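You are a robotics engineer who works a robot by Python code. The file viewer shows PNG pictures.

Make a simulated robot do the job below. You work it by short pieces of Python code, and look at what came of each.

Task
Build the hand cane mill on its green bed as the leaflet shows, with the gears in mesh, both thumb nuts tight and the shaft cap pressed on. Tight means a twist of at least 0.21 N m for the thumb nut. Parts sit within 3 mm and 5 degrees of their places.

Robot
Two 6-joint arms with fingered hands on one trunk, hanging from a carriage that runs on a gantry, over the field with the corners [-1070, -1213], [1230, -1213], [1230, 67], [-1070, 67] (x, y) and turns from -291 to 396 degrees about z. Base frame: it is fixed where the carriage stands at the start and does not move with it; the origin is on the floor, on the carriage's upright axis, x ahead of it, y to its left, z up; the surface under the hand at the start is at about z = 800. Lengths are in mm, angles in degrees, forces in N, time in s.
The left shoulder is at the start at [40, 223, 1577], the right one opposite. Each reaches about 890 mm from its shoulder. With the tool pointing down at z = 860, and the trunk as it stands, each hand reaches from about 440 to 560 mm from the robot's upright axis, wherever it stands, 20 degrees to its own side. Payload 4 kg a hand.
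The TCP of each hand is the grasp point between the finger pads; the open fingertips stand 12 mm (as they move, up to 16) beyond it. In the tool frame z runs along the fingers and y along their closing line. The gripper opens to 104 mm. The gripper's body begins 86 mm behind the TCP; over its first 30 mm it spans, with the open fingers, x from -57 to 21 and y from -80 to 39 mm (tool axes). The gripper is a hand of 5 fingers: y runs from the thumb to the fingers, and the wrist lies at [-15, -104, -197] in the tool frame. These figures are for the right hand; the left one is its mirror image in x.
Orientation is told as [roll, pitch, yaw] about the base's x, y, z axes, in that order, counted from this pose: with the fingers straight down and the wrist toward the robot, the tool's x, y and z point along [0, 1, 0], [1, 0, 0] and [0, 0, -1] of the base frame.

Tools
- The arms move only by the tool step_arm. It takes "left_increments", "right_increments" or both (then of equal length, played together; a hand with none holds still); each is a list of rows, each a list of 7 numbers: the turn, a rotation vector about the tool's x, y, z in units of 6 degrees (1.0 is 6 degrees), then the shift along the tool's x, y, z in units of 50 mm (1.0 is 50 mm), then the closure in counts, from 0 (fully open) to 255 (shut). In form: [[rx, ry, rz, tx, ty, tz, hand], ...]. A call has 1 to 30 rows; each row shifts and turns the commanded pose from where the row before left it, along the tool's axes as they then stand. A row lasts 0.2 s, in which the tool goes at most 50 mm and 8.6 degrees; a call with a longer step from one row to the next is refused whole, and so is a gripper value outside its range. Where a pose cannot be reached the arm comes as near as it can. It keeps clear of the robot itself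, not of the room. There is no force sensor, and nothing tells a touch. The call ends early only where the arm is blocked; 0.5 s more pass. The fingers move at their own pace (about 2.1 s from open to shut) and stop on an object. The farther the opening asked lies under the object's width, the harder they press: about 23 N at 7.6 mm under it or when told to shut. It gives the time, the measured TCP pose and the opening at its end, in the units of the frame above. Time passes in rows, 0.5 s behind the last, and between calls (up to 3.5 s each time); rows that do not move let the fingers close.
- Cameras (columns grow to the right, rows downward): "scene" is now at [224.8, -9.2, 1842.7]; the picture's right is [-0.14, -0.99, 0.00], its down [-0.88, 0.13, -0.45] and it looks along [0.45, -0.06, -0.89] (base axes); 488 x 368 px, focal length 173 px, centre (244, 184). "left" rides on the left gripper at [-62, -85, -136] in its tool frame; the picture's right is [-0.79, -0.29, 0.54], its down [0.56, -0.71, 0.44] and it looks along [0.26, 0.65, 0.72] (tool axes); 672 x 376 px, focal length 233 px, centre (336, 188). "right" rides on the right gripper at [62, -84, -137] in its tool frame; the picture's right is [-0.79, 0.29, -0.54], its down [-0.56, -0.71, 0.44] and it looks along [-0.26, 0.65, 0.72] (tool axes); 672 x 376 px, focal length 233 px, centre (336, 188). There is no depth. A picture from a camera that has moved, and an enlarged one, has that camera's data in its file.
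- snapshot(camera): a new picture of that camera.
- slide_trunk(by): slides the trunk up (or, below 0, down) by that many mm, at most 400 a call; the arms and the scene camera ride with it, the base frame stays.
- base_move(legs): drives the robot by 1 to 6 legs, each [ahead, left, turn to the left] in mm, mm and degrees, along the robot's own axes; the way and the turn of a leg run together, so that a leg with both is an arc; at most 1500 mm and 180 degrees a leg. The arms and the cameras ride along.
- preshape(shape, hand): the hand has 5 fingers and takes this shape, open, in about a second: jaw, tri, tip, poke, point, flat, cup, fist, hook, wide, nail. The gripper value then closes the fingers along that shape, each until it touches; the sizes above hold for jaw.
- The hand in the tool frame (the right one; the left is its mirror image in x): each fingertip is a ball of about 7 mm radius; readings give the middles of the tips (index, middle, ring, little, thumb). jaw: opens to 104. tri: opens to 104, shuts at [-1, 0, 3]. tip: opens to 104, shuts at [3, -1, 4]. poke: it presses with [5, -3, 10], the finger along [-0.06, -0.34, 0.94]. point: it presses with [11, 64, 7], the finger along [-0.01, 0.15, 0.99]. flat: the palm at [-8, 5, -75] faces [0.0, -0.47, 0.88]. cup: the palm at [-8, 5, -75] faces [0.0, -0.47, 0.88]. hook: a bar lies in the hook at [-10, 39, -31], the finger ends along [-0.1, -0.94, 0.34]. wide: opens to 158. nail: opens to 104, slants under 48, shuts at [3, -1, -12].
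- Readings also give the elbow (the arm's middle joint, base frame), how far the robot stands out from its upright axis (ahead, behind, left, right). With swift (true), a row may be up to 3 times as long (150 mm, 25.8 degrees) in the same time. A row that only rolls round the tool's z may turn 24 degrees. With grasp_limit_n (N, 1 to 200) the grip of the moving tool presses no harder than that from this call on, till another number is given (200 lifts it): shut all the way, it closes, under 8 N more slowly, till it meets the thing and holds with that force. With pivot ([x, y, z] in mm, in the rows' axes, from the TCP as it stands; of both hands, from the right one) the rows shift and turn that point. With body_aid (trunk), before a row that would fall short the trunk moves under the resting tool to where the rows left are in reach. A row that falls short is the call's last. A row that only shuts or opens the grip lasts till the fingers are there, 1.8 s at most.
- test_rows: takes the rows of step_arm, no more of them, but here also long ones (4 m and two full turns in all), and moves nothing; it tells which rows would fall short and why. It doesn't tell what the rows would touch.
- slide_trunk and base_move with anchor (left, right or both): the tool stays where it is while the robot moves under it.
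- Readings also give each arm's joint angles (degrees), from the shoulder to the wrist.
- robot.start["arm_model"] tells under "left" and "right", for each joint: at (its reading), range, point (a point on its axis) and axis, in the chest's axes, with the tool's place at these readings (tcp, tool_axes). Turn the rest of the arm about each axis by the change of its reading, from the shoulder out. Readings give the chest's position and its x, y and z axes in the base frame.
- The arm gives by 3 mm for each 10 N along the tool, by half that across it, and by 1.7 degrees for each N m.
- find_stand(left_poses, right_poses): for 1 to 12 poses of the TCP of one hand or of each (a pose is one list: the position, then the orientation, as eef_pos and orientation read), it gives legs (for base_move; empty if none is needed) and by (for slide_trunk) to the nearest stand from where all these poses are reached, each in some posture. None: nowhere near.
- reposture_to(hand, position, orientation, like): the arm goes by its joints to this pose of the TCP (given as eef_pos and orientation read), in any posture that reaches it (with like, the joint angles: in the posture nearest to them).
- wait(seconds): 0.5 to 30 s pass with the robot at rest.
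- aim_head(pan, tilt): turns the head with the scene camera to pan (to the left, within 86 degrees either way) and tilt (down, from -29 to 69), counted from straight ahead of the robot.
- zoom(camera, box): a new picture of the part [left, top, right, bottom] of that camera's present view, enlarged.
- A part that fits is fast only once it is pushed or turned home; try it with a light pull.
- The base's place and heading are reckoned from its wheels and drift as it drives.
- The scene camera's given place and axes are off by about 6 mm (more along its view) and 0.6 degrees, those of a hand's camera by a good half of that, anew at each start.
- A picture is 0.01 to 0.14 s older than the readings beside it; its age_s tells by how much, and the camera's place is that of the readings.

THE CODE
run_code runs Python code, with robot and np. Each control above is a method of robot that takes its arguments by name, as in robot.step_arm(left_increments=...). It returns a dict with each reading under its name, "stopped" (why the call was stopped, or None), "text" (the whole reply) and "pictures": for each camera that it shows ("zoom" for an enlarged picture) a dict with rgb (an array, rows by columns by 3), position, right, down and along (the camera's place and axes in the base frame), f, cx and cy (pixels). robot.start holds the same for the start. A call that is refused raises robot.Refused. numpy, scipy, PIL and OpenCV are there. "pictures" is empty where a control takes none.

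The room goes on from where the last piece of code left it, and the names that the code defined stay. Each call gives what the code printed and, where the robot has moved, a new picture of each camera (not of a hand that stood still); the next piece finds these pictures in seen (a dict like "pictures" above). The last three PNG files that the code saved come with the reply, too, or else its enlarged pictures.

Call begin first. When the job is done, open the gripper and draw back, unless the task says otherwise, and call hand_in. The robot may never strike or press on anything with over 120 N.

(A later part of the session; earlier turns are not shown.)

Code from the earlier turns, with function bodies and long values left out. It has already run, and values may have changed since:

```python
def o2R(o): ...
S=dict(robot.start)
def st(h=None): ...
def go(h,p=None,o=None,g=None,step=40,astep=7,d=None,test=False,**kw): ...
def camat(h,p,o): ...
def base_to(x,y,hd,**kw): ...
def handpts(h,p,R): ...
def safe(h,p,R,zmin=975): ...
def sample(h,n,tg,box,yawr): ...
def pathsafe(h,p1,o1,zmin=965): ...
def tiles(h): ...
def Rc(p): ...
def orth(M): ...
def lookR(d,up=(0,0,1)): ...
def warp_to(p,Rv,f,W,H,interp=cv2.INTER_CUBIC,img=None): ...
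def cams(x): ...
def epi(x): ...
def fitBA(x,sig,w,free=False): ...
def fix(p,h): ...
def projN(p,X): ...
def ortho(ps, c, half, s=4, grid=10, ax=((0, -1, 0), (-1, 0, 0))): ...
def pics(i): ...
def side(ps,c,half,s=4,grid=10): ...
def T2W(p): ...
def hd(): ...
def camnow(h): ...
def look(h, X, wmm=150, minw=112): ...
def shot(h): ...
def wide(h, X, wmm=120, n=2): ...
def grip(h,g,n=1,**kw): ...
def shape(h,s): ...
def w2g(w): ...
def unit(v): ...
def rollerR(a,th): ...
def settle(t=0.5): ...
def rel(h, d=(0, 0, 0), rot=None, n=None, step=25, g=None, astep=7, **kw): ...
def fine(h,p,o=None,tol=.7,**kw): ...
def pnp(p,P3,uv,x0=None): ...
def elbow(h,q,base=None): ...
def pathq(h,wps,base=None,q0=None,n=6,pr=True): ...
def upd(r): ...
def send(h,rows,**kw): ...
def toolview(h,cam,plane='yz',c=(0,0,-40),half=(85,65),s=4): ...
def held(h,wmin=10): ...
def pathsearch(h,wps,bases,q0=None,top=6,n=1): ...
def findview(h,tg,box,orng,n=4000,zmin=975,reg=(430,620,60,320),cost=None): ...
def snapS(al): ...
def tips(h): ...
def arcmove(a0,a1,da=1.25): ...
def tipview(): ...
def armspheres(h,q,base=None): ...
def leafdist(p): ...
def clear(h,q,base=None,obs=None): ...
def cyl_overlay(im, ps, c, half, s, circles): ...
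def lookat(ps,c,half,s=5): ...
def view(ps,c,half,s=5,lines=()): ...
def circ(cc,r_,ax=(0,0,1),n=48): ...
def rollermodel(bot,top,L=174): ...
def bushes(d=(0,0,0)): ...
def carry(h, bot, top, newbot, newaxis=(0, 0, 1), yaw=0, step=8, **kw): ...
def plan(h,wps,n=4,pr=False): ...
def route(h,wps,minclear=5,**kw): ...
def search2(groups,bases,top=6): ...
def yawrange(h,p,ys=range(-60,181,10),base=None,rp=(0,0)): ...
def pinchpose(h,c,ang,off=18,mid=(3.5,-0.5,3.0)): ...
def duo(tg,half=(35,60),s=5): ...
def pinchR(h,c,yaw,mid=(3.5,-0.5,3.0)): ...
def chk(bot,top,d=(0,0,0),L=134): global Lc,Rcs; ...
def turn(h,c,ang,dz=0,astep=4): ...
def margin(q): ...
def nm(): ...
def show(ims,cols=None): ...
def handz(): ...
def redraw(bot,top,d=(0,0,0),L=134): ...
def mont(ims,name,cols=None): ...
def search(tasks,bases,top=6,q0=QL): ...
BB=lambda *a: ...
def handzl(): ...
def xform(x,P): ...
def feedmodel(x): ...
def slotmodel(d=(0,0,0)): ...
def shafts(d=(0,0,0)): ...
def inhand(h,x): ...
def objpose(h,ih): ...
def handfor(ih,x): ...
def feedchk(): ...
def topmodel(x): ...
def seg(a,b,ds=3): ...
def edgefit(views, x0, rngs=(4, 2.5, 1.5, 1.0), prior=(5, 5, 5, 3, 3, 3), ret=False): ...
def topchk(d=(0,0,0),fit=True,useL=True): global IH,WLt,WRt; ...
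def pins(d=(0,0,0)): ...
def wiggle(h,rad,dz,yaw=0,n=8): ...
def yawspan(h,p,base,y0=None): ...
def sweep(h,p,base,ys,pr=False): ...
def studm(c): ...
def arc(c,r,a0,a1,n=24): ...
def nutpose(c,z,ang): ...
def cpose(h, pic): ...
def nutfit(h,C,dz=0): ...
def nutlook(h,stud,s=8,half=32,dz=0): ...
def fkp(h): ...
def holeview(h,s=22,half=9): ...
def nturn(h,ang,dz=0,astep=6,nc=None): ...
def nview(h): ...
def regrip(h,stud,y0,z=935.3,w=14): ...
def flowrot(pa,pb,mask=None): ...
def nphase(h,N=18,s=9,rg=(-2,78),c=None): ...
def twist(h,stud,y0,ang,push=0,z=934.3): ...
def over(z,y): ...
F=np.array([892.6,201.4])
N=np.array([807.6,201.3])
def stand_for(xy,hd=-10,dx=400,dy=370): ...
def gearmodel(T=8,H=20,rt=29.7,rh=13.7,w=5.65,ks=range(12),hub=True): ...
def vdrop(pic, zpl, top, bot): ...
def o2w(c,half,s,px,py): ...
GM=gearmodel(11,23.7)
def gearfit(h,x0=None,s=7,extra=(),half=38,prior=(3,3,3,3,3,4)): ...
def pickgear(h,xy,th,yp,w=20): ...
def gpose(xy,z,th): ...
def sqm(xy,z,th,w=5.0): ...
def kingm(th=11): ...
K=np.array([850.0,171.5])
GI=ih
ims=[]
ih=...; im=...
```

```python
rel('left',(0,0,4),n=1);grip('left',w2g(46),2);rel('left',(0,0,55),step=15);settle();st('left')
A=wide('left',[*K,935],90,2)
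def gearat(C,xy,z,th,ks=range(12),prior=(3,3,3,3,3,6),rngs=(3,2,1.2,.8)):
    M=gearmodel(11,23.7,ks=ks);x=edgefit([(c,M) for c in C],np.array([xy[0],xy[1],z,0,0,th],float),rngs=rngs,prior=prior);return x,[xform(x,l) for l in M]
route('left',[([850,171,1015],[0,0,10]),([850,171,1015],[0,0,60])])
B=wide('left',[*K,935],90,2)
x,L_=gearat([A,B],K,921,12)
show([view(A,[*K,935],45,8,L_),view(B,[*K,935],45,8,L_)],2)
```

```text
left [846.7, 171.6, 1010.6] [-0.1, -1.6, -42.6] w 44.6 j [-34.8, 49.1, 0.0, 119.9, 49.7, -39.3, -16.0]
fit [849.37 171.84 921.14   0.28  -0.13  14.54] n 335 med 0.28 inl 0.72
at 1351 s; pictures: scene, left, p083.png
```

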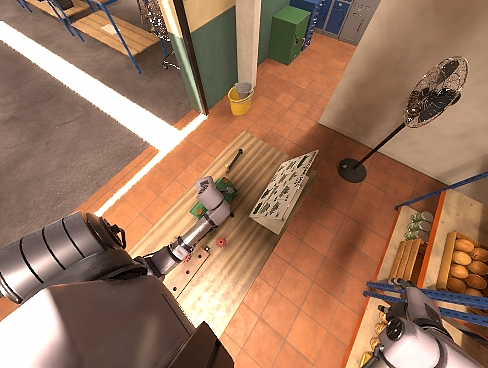

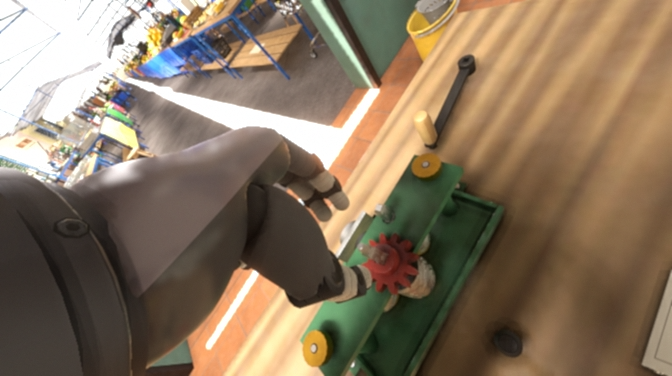

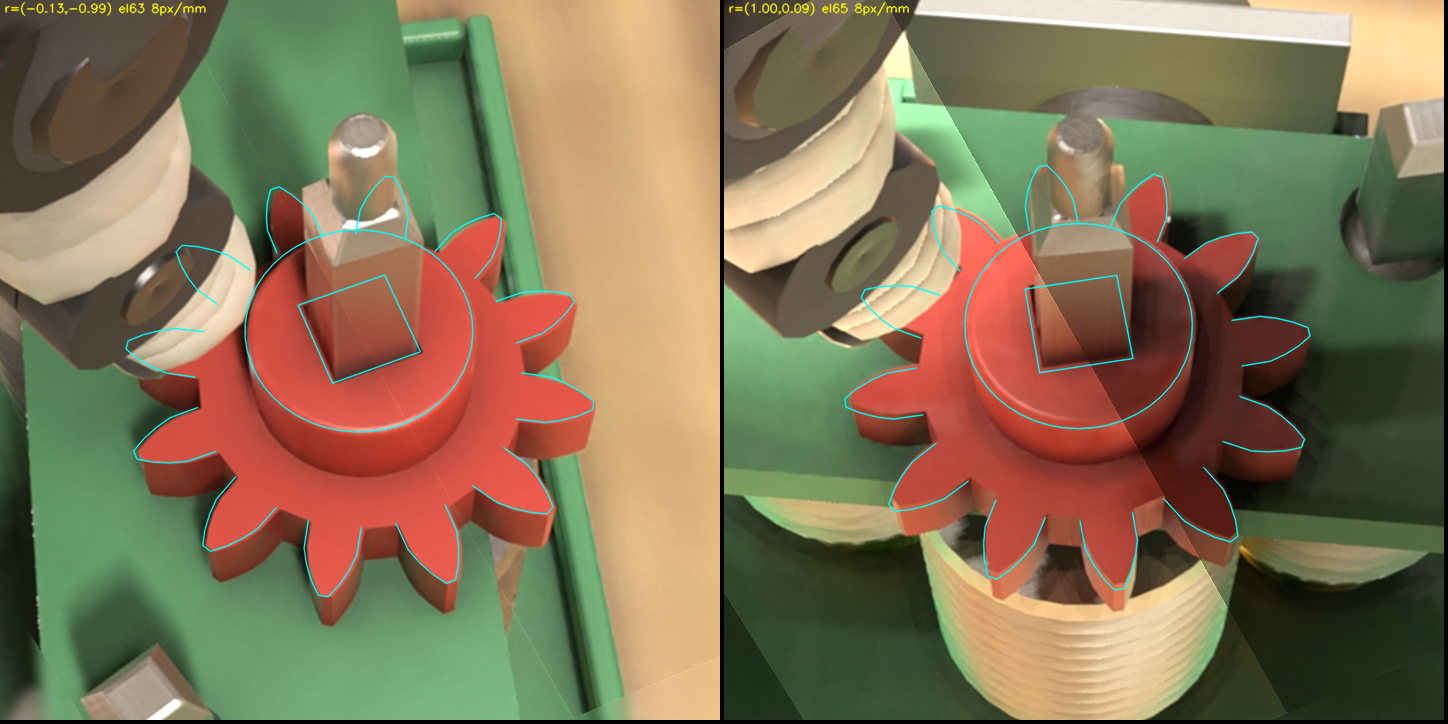

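```python
route('left',[([880,165,1030],[0,0,10])])
base_to(*stand_for([530,135],-10,420,360));upd(robot.slide_trunk(by=-65));st()
route('left',[([530,135,890],[0,0,23])])
A=wide('left',[530,135,810],80,1);x,L_=gearat([A],[530.2,135.5],800,0.8,prior=(3,3,.3,.2,.2,6))
def pickgear(h,xy,th,yp,w=16):
    R_=o2R([0,0,yp]);pg=np.r_[xy,823.7]-R_@np.array([1.0 if h=='left' else -1.0,0.8,0])
    grip(h,w2g(46),1)
    route(h,[(pg+[0,0,30],R_)]);go(h,pg+[0,0,6],R_,step=10);settle();go(h,pg,R_,step=10);settle();st(h)
    grip(h,w2g(34),1);grip(h,w2g(28),2);tips(h);rel(h,(0,0,-2.2),n=2);grip(h,w2g(w),3);settle();tips(h);st(h)
    rel(h,(0,0,30),step=10);settle();tips(h);st(h);held(h,15)
    return gearfit(h,np.r_[xy,829,0,0,th])
x,GI,im=pickgear('left',x[:2],x[5],23)
settle(2);x,GI,im2=gearfit('left');show([im,im2],2)
```

```text
left [472.1, 154.8, 965.3] [0.2, 0.4, 9.3] w 44.6 j [-23.8, 19.4, 0.0, 121.8, -1.4, -64.9, 32.8]
right [452.7, -553.6, 1094.0] [0.0, -0.2, -9.7] w 69.9 j [2.6, 18.9, 0.0, 126.3, 15.7, -90.2, 10.8]
base [56.8, -147.4, -10.2] chest [59.4, -148.1, 1445.8] t 1357.8
fit [530.55 133.5  800.74  -0.17  -0.09   0.75] n 180 med 0.05 inl 0.97
left [529.3, 133.0, 823.3] [0.1, 0.3, 23.1] w 44.6 j [-8.1, 4.8, 0.0, 83.2, -21.9, -46.2, 46.5]
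  tips [-6.9, 20.7, 4.4] [10.3, 22.4, 3.9] [0.6, -22.3, 3.2] w 29.2
  tips [-7.5, 17.4, 4.0] [9.6, 17.1, 4.1] [-0.4, -18.2, 3.0] w 20.6
left [530.5, 131.8, 822.5] [0.0, 0.2, 23.1] w 20.6 j [-7.9, 4.8, 0.0, 82.8, -21.9, -45.9, 46.6]
  tips [-7.5, 17.4, 4.0] [9.6, 17.1, 4.1] [-0.4, -18.2, 3.0] w 20.7
left [528.2, 132.1, 850.5] [0.1, 0.3, 23.1] w 20.7 j [-9.3, 5.1, 0.0, 90.0, -19.9, -51.4, 44.0]
fit [527.87 132.06 828.68  -0.52   0.86   0.16] n 89 med 0.06 inl 0.89
  gear at [527.9 132.1 828.7] ang 0.2 axis [0.01 0.01 1.  ] | in hand [ 1.1  0.6 23.6] [ 0.    0.01 -1.  ]
fit [527.86 131.95 828.68  -0.76   0.81   0.05] n 89 med 0.04 inl 0.9
  gear at [527.9 131.9 828.7] ang 0.0 axis [0.01 0.01 1.  ] | in hand [ 1.   0.5 23.5] [ 0.01  0.01 -1.  ]
at 1372 s; pictures: scene, right, left, p084.png
```

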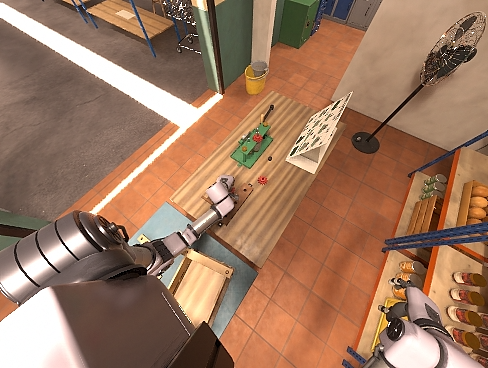

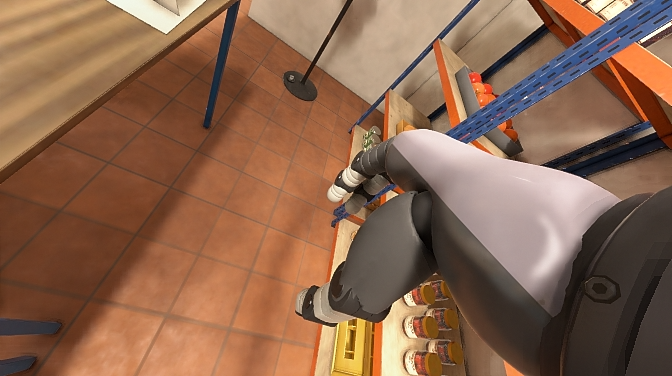

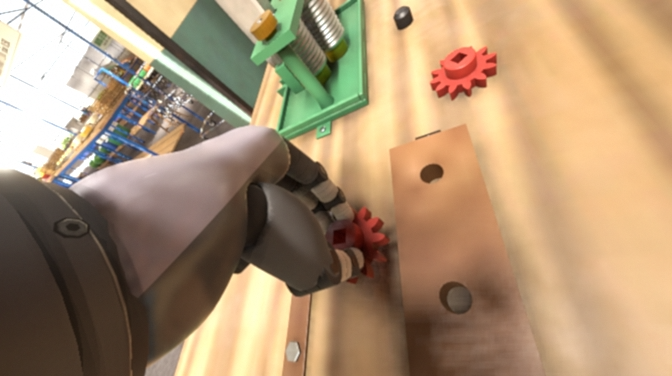

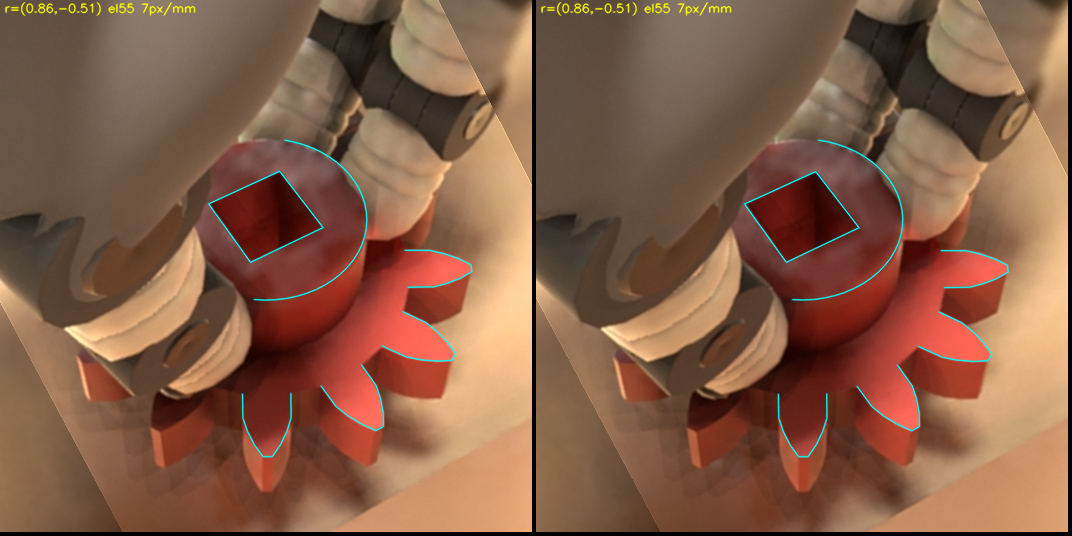

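```python
route('left',[gpose([528,132],880,-20),gpose([510,160],935,-78.5)]);held('left',15)
upd(robot.slide_trunk(by=80));base_to(511,-115,-10);held('left',15);upd(robot.slide_trunk(by=-15));st()
A=wide('left',[870,185,935],110,2)
xk,L_=gearat([A],K,921,14.5,prior=(3,3,.3,.3,.3,4))
def sidem(xy,th): return [sqm(xy,942,th),sqm(xy,947,th,2.8)]
def sqfit(C,xy,th):
    M=[seg(a,b,1.2) for m in sidem([0,0],0) for a,b in zip(m[:-1],m[1:])]
    return edgefit([(c,M) for c in C],np.array([xy[0],xy[1],0,0,0,th],float),rngs=(2,1.2,.8),prior=(3,3,.2,.01,.01,5))
xf=sqfit([A],F,12.5)
show([view(A,[872,186,935],55,8,L_+sidem(xf[:2],xf[5]))],1)
```

```text
left [961.0, 192.7, 1023.0] [0.4, -0.8, -55.2] w 20.8 j [-14.9, 44.5, 0.0, 109.6, 64.6, -57.7, -38.3]
right [905.7, -519.9, 1158.0] [0.1, -0.1, -9.6] w 69.9 j [2.4, 19.0, 0.0, 126.1, 15.7, -89.9, 10.7]
base [508.6, -112.4, -9.9] chest [511.7, -115.7, 1512.4] t 1381.4
fit [850.23 171.7  920.71   0.32   0.31  14.13] n 178 med 0.05 inl 0.94
fit [892.31 201.42   0.02  -0.     0.    13.43] n 38 med 0.17 inl 0.76
at 1381 s; pictures: scene, right, left, p085.png
```

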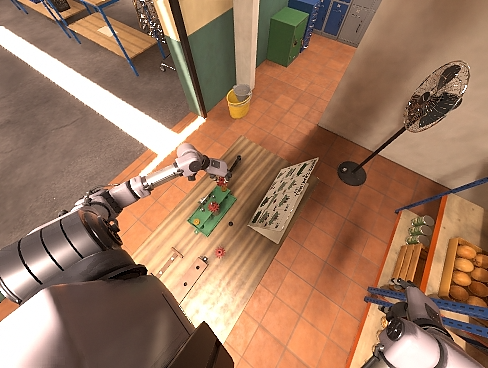

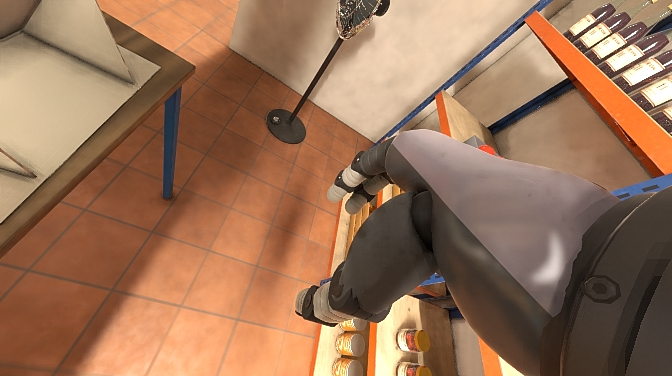

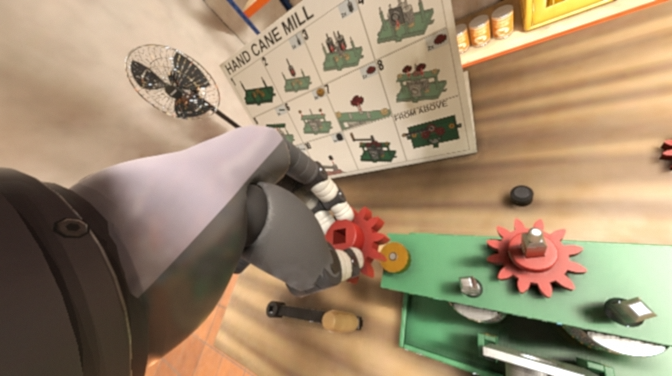

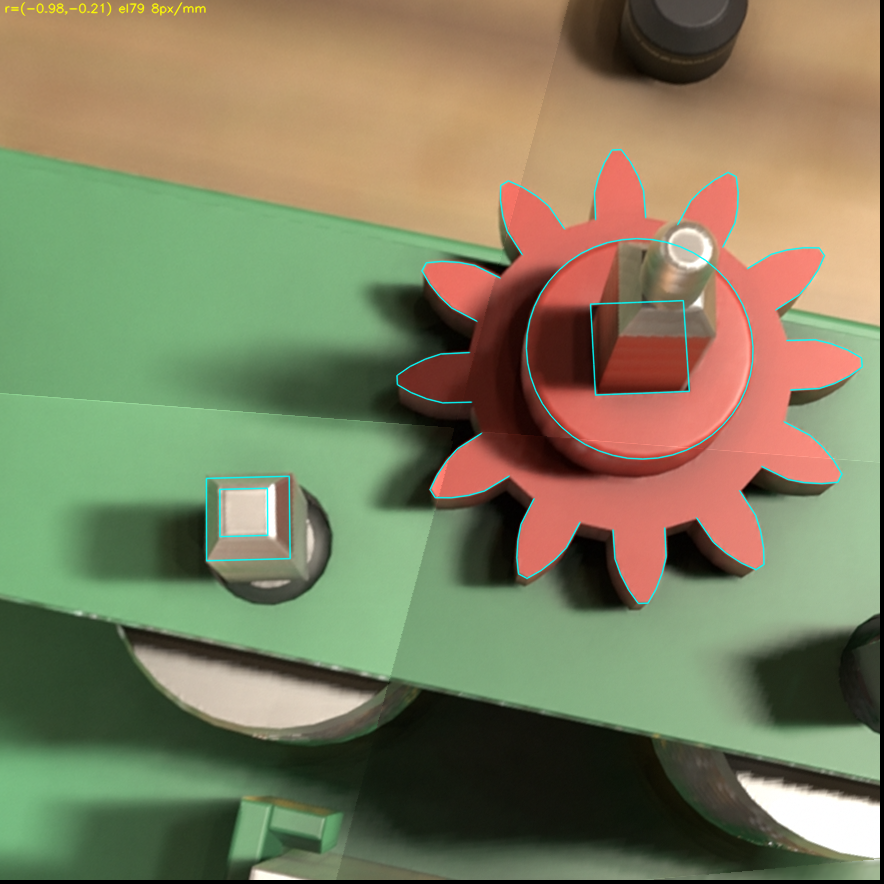

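```python
F=np.array([892.4,201.4]);K=np.array([850.1,171.6])
x,GI,im=gearfit('left')
route('left',[gpose([905,205],995,-78.5),gpose(F,975,-78.5)]);go('left',*gpose(F,953,-78.5),step=8);settle();go('left',*gpose(F,952,-78.5));settle();st('left')
KL=[xform(np.array([*K,921,0,0,14.1]),l) for l in GM[:12]]
x,GI,im=gearfit('left',extra=KL+[sqm(F,921,12.5)],half=65,s=7);show([im],1)
```

```text
fit [ 962.9   192.14 1000.68   -0.37    0.27  -78.07] n 89 med 0.05 inl 0.93
  gear at [ 962.9  192.1 1000.7] ang -78.1 axis [0.01 0.   1.  ] | in hand [ 0.9  0.6 23.7] [ 0.02  0.02 -1.  ]
left [890.2, 201.4, 975.7] [1.0, -0.9, -55.6] w 20.7 j [-28.7, 45.7, 0.0, 111.6, 64.5, -45.4, -42.6]
fit [891.55 201.94 953.1    0.02   0.52 -78.26] n 90 med 0.04 inl 0.96
  gear at [891.6 201.9 953.1] ang -78.3 axis [ 0.01 -0.01  1.  ] | in hand [ 0.7  0.3 23.6] [ 0.02  0.03 -1.  ]
at 1386 s; pictures: scene, left, p086.png
```

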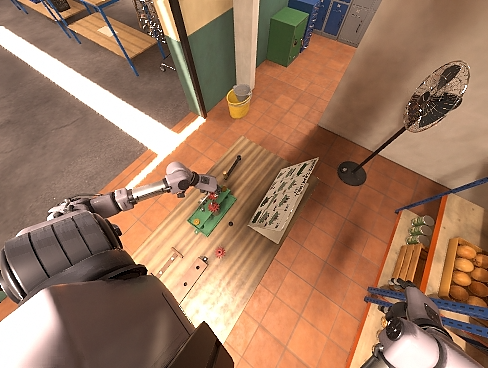

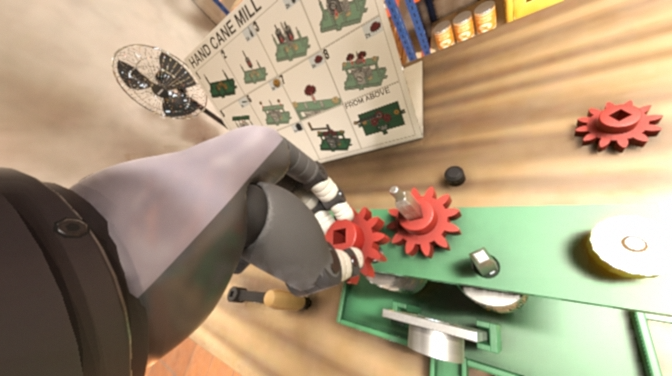

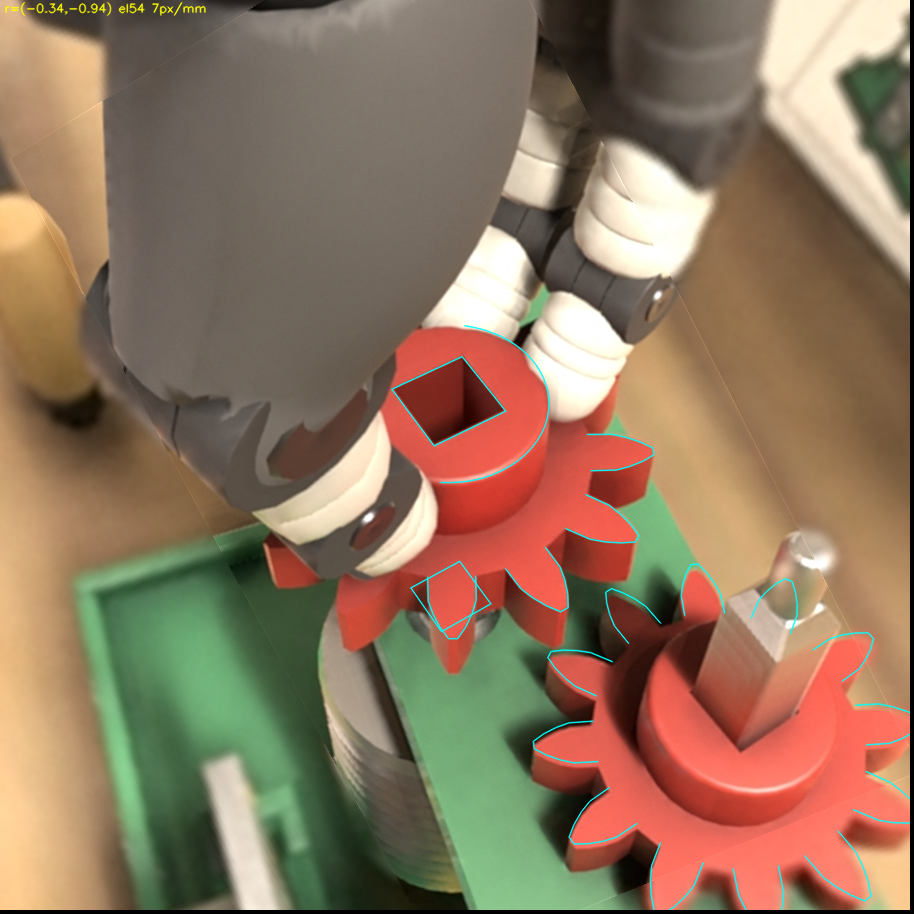

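```python
ims=[]
for dz in (8,6,5,5):
    rel('left',(0,0,-dz),step=3);settle();st('left');x,ih,im=gearfit('left',s=5,half=48);ims.append(im)
    if ih[0][2]<GI[0][2]-2.0 or np.hypot(*(ih[1][:2,2]-GI[1][:2,2]))>.06: print('shifted');break
show(ims,4)
```

```text
left [891.6, 201.8, 967.4] [1.0, -0.9, -55.6] w 20.7 j [-27.6, 44.0, 0.0, 110.1, 64.4, -46.3, -44.3]
fit [893.3  202.04 944.41  -0.14   0.54 -78.31] n 90 med 0.05 inl 0.94
  gear at [893.3 202.  944.4] ang -78.3 axis [ 0.01 -0.    1.  ] | in hand [ 0.7  0.3 23.7] [ 0.03  0.03 -1.  ]
left [890.5, 202.5, 961.5] [1.0, -0.9, -55.6] w 20.7 j [-27.1, 42.8, 0.0, 109.1, 64.3, -46.7, -45.6]
fit [891.23 201.19 937.88  -1.06   0.78 -78.16] n 90 med 0.04 inl 0.94
  gear at [891.2 201.2 937.9] ang -78.2 axis [0.02 0.01 1.  ] | in hand [ 0.3  0.3 23.8] [ 0.04  0.02 -1.  ]
left [889.9, 203.3, 956.0] [1.0, -0.9, -55.6] w 19.7 j [-26.6, 42.0, 0.0, 108.1, 64.4, -46.9, -46.7]
fit [891.43 203.63 932.55   0.07   0.72 -78.33] n 90 med 0.04 inl 0.96
  gear at [891.4 203.6 932.5] ang -78.3 axis [ 0.01 -0.01  1.  ] | in hand [ 0.6  0.3 23.7] [ 0.02  0.03 -1.  ]
left [889.2, 201.6, 951.5] [1.0, -0.9, -55.6] w 20.1 j [-26.2, 41.0, 0.0, 107.3, 64.1, -47.3, -47.5]
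fit [890.69 200.8  928.59   0.33   0.54 -79.54] n 90 med 0.04 inl 0.96
  gear at [890.7 200.8 928.6] ang -79.5 axis [ 0.   -0.01  1.  ] | in hand [ 1.   0.3 24. ] [ 0.02  0.03 -1.  ]
at 1391 s; pictures: scene, left, p087.png
```

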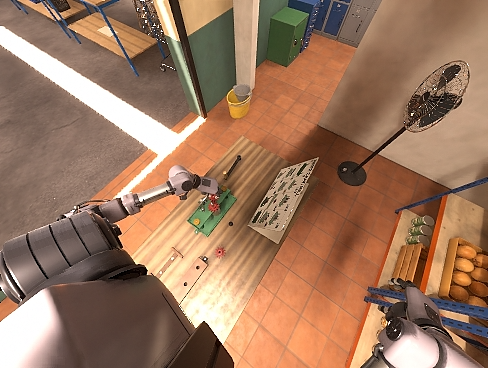

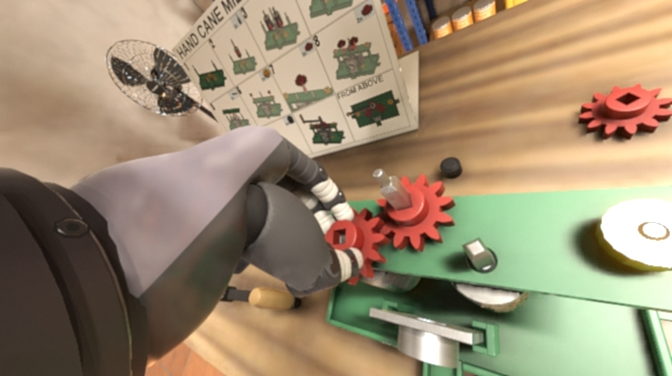

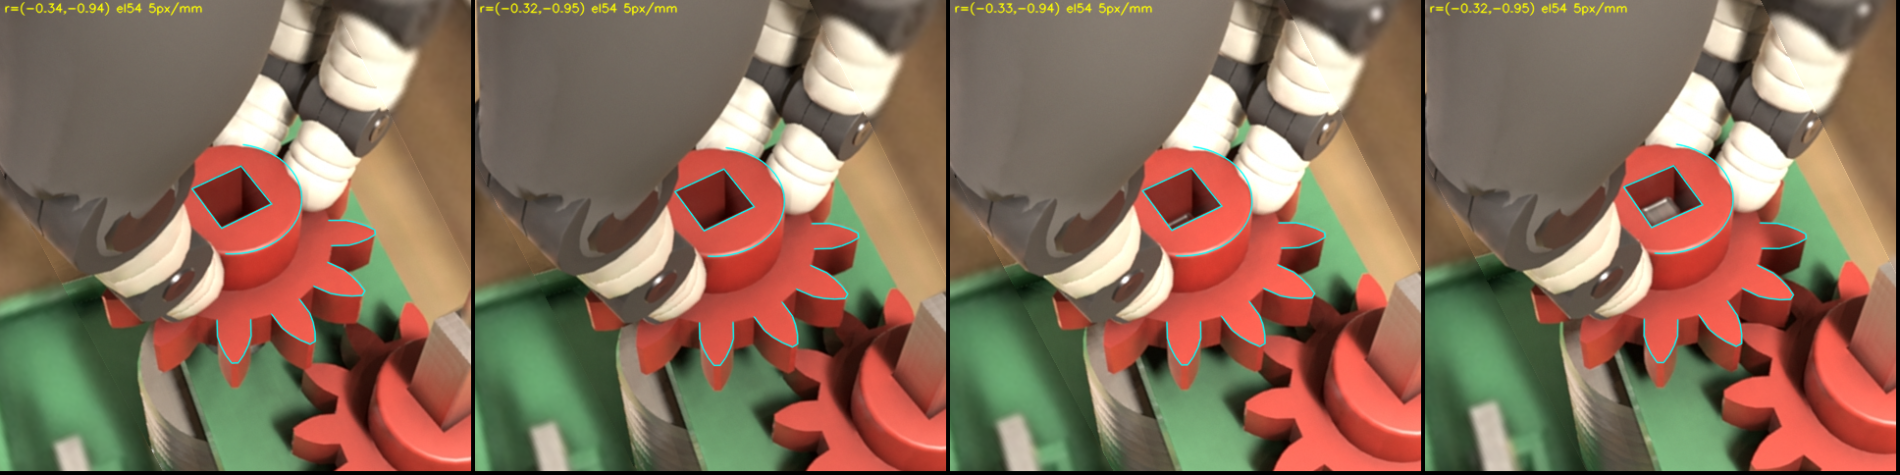

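```python
ims=[]
for dz in (5,3.5):
    rel('left',(0,0,-dz),step=3);settle();st('left');x,ih,im=gearfit('left',s=5,half=48);ims.append(im)
grip('left',w2g(42),2);rel('left',(0,0,25),step=10);rel('left',(10,0,40),step=15);settle();st('left')
A=wide('left',[870,185,935],120,2)
xk,L1=gearat([A],K,921,14.1,prior=(3,3,.3,.3,.3,4));xf,L2=gearat([A],F,921,10.5,prior=(3,3,3,3,3,4))
xn=sqfit([wide('left',[*N,940],40,1)],N,31)
show(ims+[view(A,[870,185,935],60,6,L1+L2)],3)
```

```text
left [890.4, 202.4, 946.5] [1.0, -0.9, -55.6] w 20.4 j [-25.7, 40.4, 0.0, 106.3, 64.3, -47.4, -48.7]
fit [892.05 201.61 924.59   0.18   0.5  -78.97] n 90 med 0.04 inl 0.93
  gear at [892.1 201.6 924.6] ang -79.0 axis [ 0.   -0.01  1.  ] | in hand [ 0.6  0.1 23.8] [ 0.02  0.03 -1.  ]
left [891.9, 202.0, 942.8] [1.0, -1.0, -55.6] w 20.4 j [-25.4, 39.7, 0.0, 105.6, 64.3, -47.6, -49.4]
fit [891.67 201.51 920.09  -0.33   0.49 -79.66] n 90 med 0.07 inl 0.96
  gear at [891.7 201.5 920.1] ang -79.7 axis [ 0.01 -0.    1.  ] | in hand [ 0.8  0.6 24.5] [ 0.03  0.02 -1.  ]
left [902.7, 202.5, 1006.5] [0.6, -1.0, -55.6] w 42.3 j [-29.2, 51.3, 0.0, 115.3, 65.8, -44.8, -36.8]
fit [850.   171.66 919.92   0.43   0.51  14.2 ] n 172 med 0.06 inl 0.95
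fit [892.15 201.46 919.17   0.12   0.26  10.55] n 179 med 0.07 inl 0.96
fit [808.27 201.36   0.01  -0.     0.    32.43] n 37 med 0.2 inl 0.81
at 1398 s; pictures: scene, left, p088.png
```

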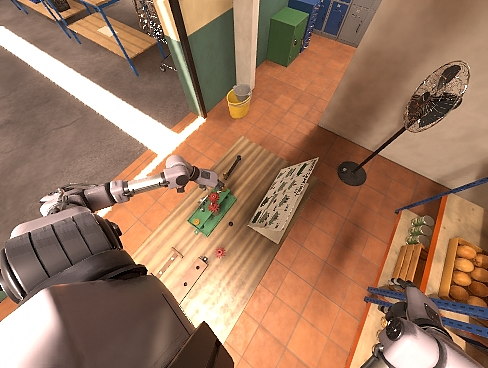

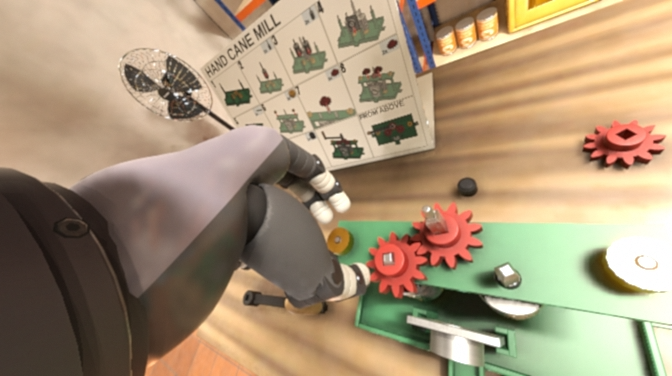

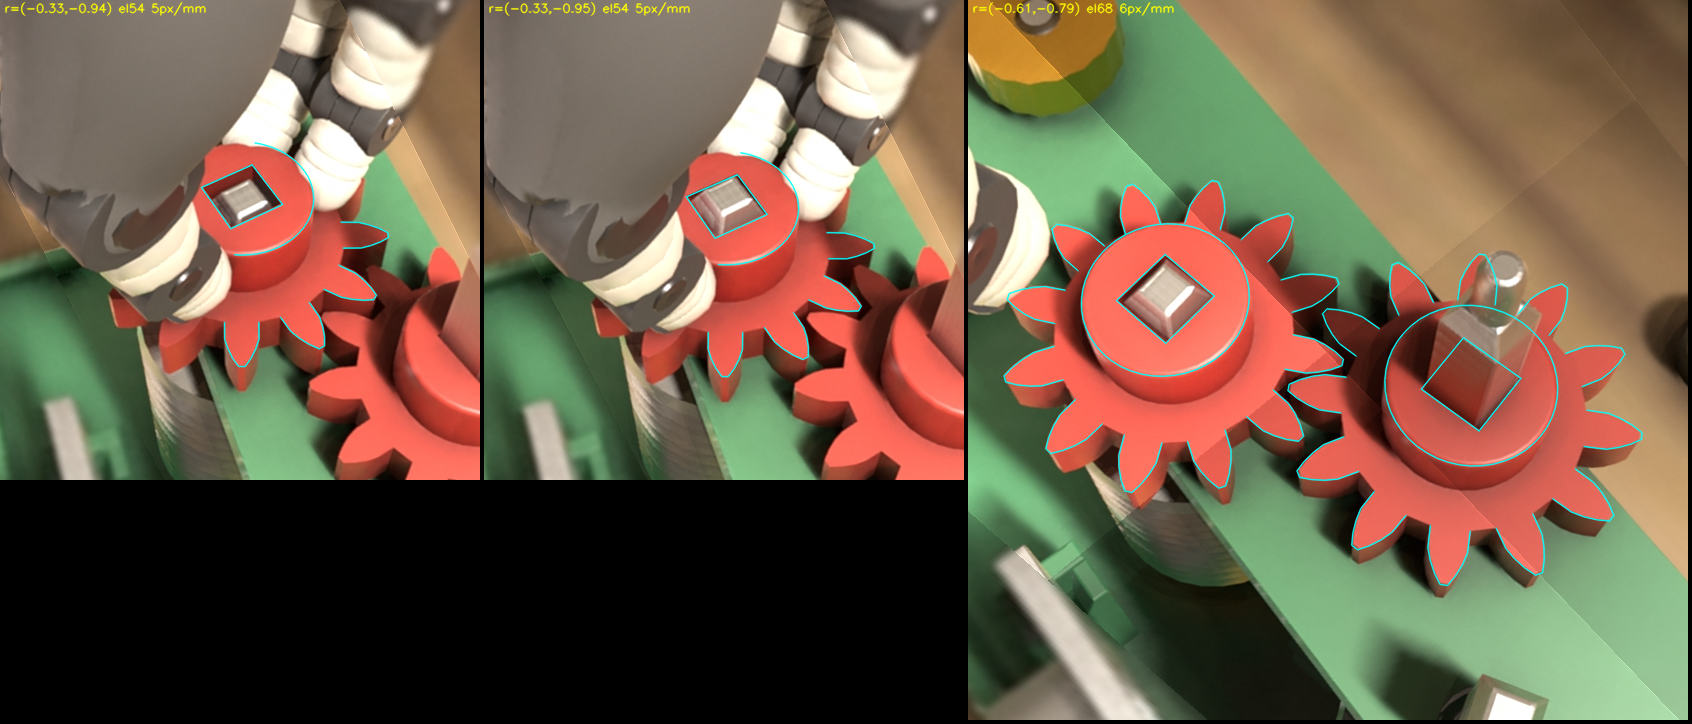

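```python
route('left',[([960,170,1030],[0,0,-15])])
base_to(*stand_for([693,28],-10,420,360));upd(robot.slide_trunk(by=-65));st()
route('left',[([693,28,890],[0,0,-15.5])])
A=wide('left',[693,28,810],80,1);x,L_=gearat([A],[693.3,27.7],800.5,30.5,prior=(3,3,.3,.2,.2,6))
x,GI,im=pickgear('left',x[:2],x[5],-15.5)
settle(1);x,GI,im2=gearfit('left');show([im,im2],2)
```

```text
left [668.1, 30.0, 966.9] [0.1, -0.1, -15.0] w 42.3 j [-18.6, 26.2, 0.0, 118.2, 20.0, -60.1, 8.1]
right [615.0, -659.7, 1093.9] [0.1, -0.1, -9.6] w 69.9 j [2.1, 18.7, 0.0, 125.8, 15.4, -89.4, 10.5]
base [219.6, -256.9, -10.1] chest [220.9, -256.4, 1449.9] t 1403.7
fit [693.06  28.2  800.49  -0.07  -0.18  30.15] n 125 med 0.34 inl 0.59
left [691.5, 27.6, 824.2] [-0.2, -0.1, -15.5] w 44.7 j [-8.9, 15.1, 0.0, 87.4, 21.0, -41.8, -9.2]
  tips [-7.1, 21.6, 3.2] [9.9, 21.3, 4.2] [1.0, -21.8, 3.3] w 25.7
  tips [-6.6, 20.7, 4.5] [10.2, 16.9, 2.8] [-0.7, -14.6, 2.1] w 22.5
left [691.3, 27.5, 821.6] [-0.2, -0.2, -15.5] w 22.5 j [-8.9, 15.1, 0.0, 87.1, 21.2, -41.4, -9.4]
  tips [-6.6, 20.7, 4.5] [10.2, 16.9, 2.8] [-0.7, -14.6, 2.1] w 21.7
left [691.3, 27.3, 851.7] [-0.1, 0.0, -15.5] w 21.7 j [-10.7, 16.6, 0.0, 93.8, 20.3, -46.0, -6.1]
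fit [695.66  26.8  825.14  -6.57  -2.35  25.4 ] n 66 med 0.18 inl 0.76
  gear at [695.7  26.8 825.1] ang 25.5 axis [-0.07  0.1   0.99] | in hand [ 1.1  6.  28.7] [ 0.08 -0.09 -0.99]
fit [693.2   22.58 829.49 -15.04  -2.44  19.5 ] n 68 med 0.16 inl 0.78
  gear at [693.2  22.6 829.5] ang 19.6 axis [-0.09  0.25  0.96] | in hand [-3.6  4.6 24.4] [ 0.21 -0.15 -0.97]
at 1417 s; pictures: scene, right, left, p089.png
```

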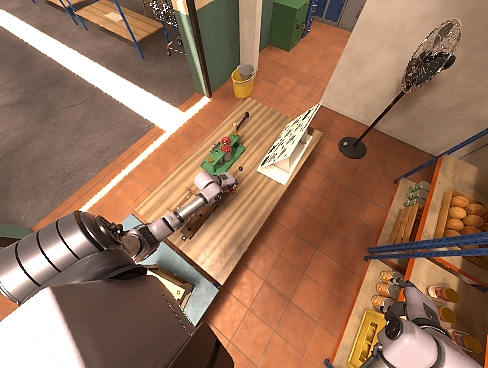

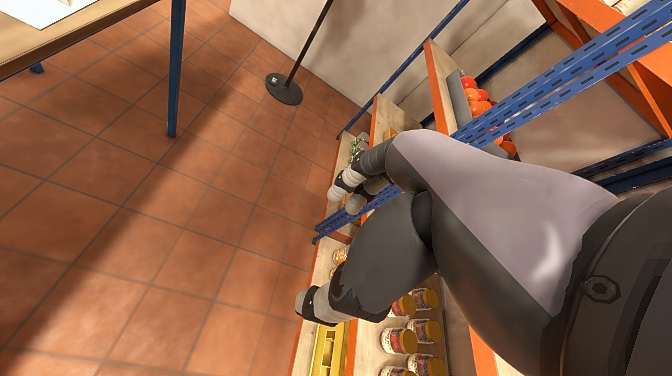

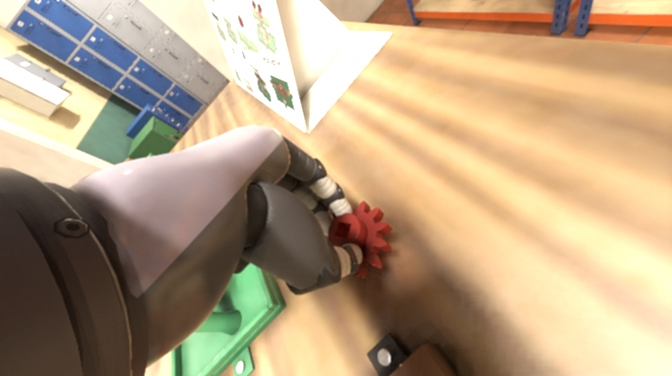

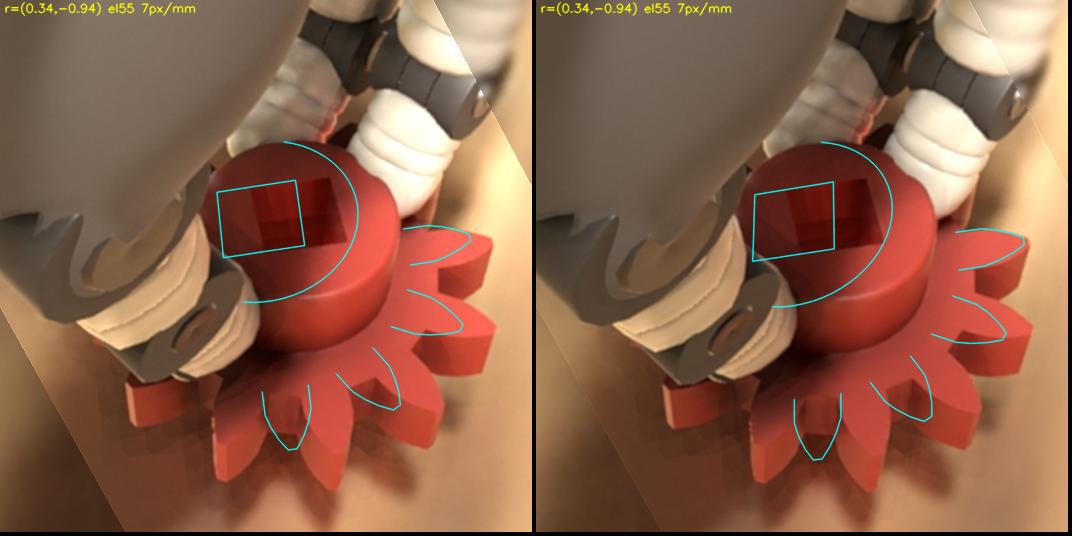

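```python
rel('left',(0,0,-28),step=7);grip('left',w2g(48),3);rel('left',(0,0,60),step=15);settle();st('left')
A=wide('left',[693,24,810],80,1)
show([ortho(A,[693,24,811],40,8,10),ortho(A,[693,24,824],40,8,10)],2)
```

```text
left [692.2, 26.0, 883.3] [-0.1, -0.1, -15.5] w 48.2 j [-12.0, 18.3, 0.0, 100.3, 19.9, -50.7, -3.0]
at 1422 s; pictures: scene, left, p090.png
```

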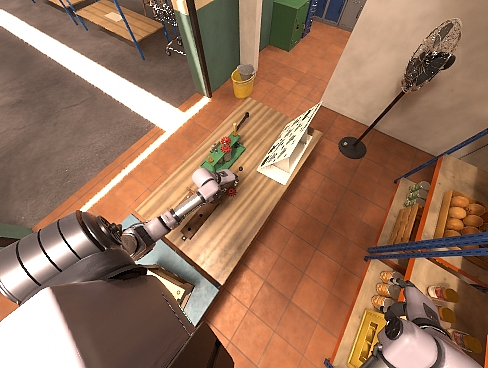

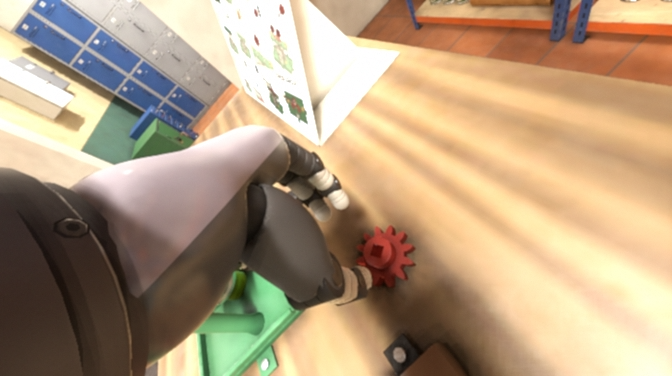

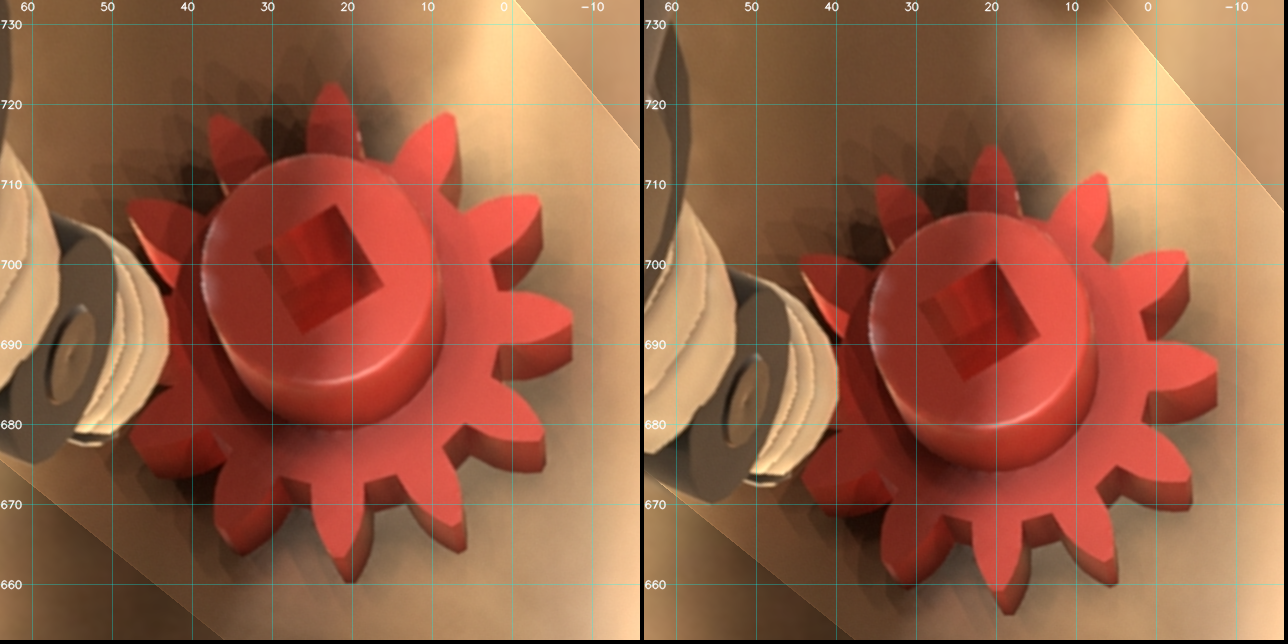

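```python
x,L_=gearat([A],[693,21.8],800.5,31,prior=(3,3,.3,.2,.2,6))
x,GI,im=pickgear('left',x[:2],x[5],-15.5)
settle(1);x,GI,im2=gearfit('left');show([im,im2],2)
```

```text
fit [692.66  22.04 800.59  -0.06   0.2   30.76] n 176 med 0.05 inl 0.94
left [693.0, 21.3, 824.5] [0.2, 0.4, -15.5] w 45.8 j [-8.6, 14.2, 0.0, 87.4, 19.5, -42.5, -8.9]
  tips [-7.2, 21.9, 4.3] [9.9, 22.1, 4.1] [0.5, -23.0, 2.6] w 26.5
  tips [-7.4, 17.5, 4.7] [10.2, 18.0, 3.6] [0.2, -18.4, 2.6] w 19.9
left [693.2, 21.3, 823.9] [0.2, -0.1, -15.5] w 19.9 j [-8.6, 14.1, 0.0, 87.1, 19.8, -41.8, -9.2]
  tips [-7.4, 17.5, 4.7] [10.2, 18.0, 3.6] [0.2, -18.4, 2.6] w 19.5
left [692.8, 20.6, 851.1] [0.2, 0.1, -15.4] w 19.5 j [-10.1, 15.5, 0.0, 93.3, 19.1, -46.3, -6.4]
fit [692.4   22.72 827.76   1.     1.42  32.01] n 90 med 0.08 inl 0.93
  gear at [692.4  22.7 827.8] ang 32.0 axis [ 0.03 -0.01  1.  ] | in hand [ 0.9  0.4 23.5] [ 0.    0.03 -1.  ]
fit [692.32  22.79 827.99   1.26   1.08  32.16] n 90 med 0.07 inl 0.92
  gear at [692.3  22.8 828. ] ang 32.2 axis [ 0.02 -0.02  1.  ] | in hand [ 0.9  0.3 23.3] [-0.    0.02 -1.  ]
at 1434 s; pictures: scene, left, p091.png
```

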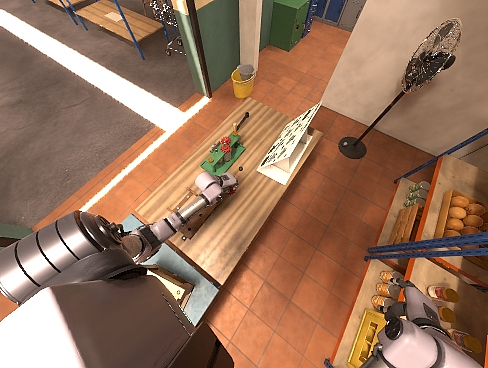

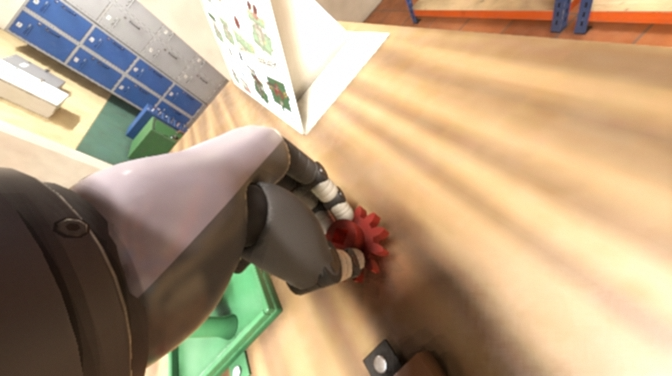

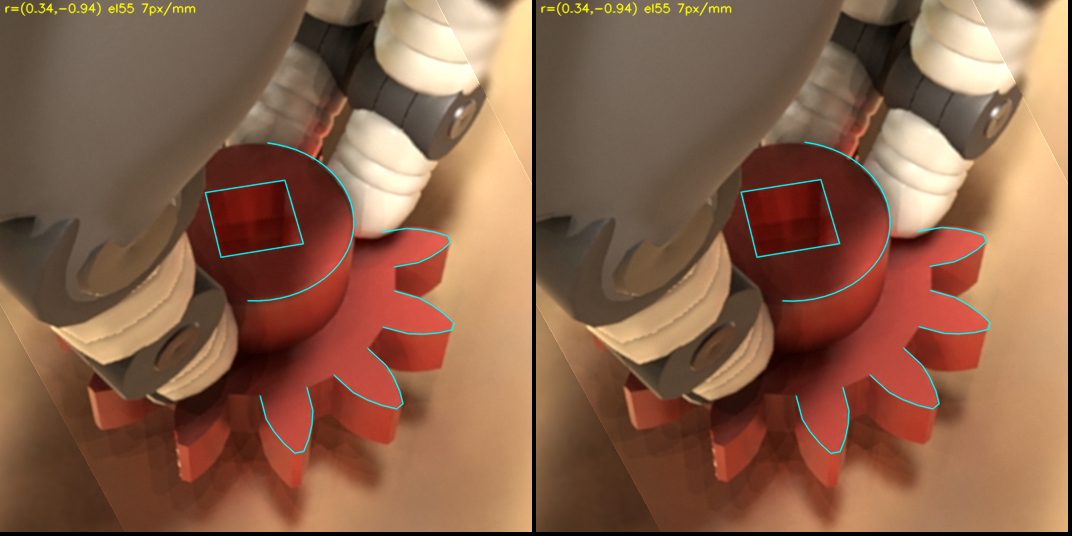

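```python
route('left',[gpose([690,30],880,60),gpose([670,60],935,100)]);held('left',15)
upd(robot.slide_trunk(by=80));base_to(427,-116,-10);held('left',15);upd(robot.slide_trunk(by=-15));st()
route('left',[gpose([815,235],1005,122)])
A=wide('left',[830,187,935],110,2)
xk,L_=gearat([A],K,921,14.2,prior=(3,3,.3,.3,.3,4))
xn=sqfit([A],N,32)
show([view(A,[828,186,935],55,8,L_+sidem(xn[:2],xn[5]))],1)
```

```text
left [877.8, 202.6, 1021.8] [-0.1, -1.5, 51.9] w 20.4 j [-8.5, 5.1, 0.0, 106.3, -29.2, -80.1, 64.0]
right [822.8, -516.2, 1158.2] [0.1, -0.1, -9.5] w 69.9 j [2.2, 18.8, 0.0, 125.9, 15.5, -89.5, 10.6]
base [427.0, -113.9, -9.9] chest [426.6, -113.8, 1514.4] t 1442.7
fit [850.38 172.68 920.76  -0.16   0.18  14.24] n 178 med 0.08 inl 0.93
fit [807.18 202.47   0.06  -0.    -0.    30.42] n 40 med 0.13 inl 0.88
at 1445 s; pictures: scene, right, left, p092.png
```

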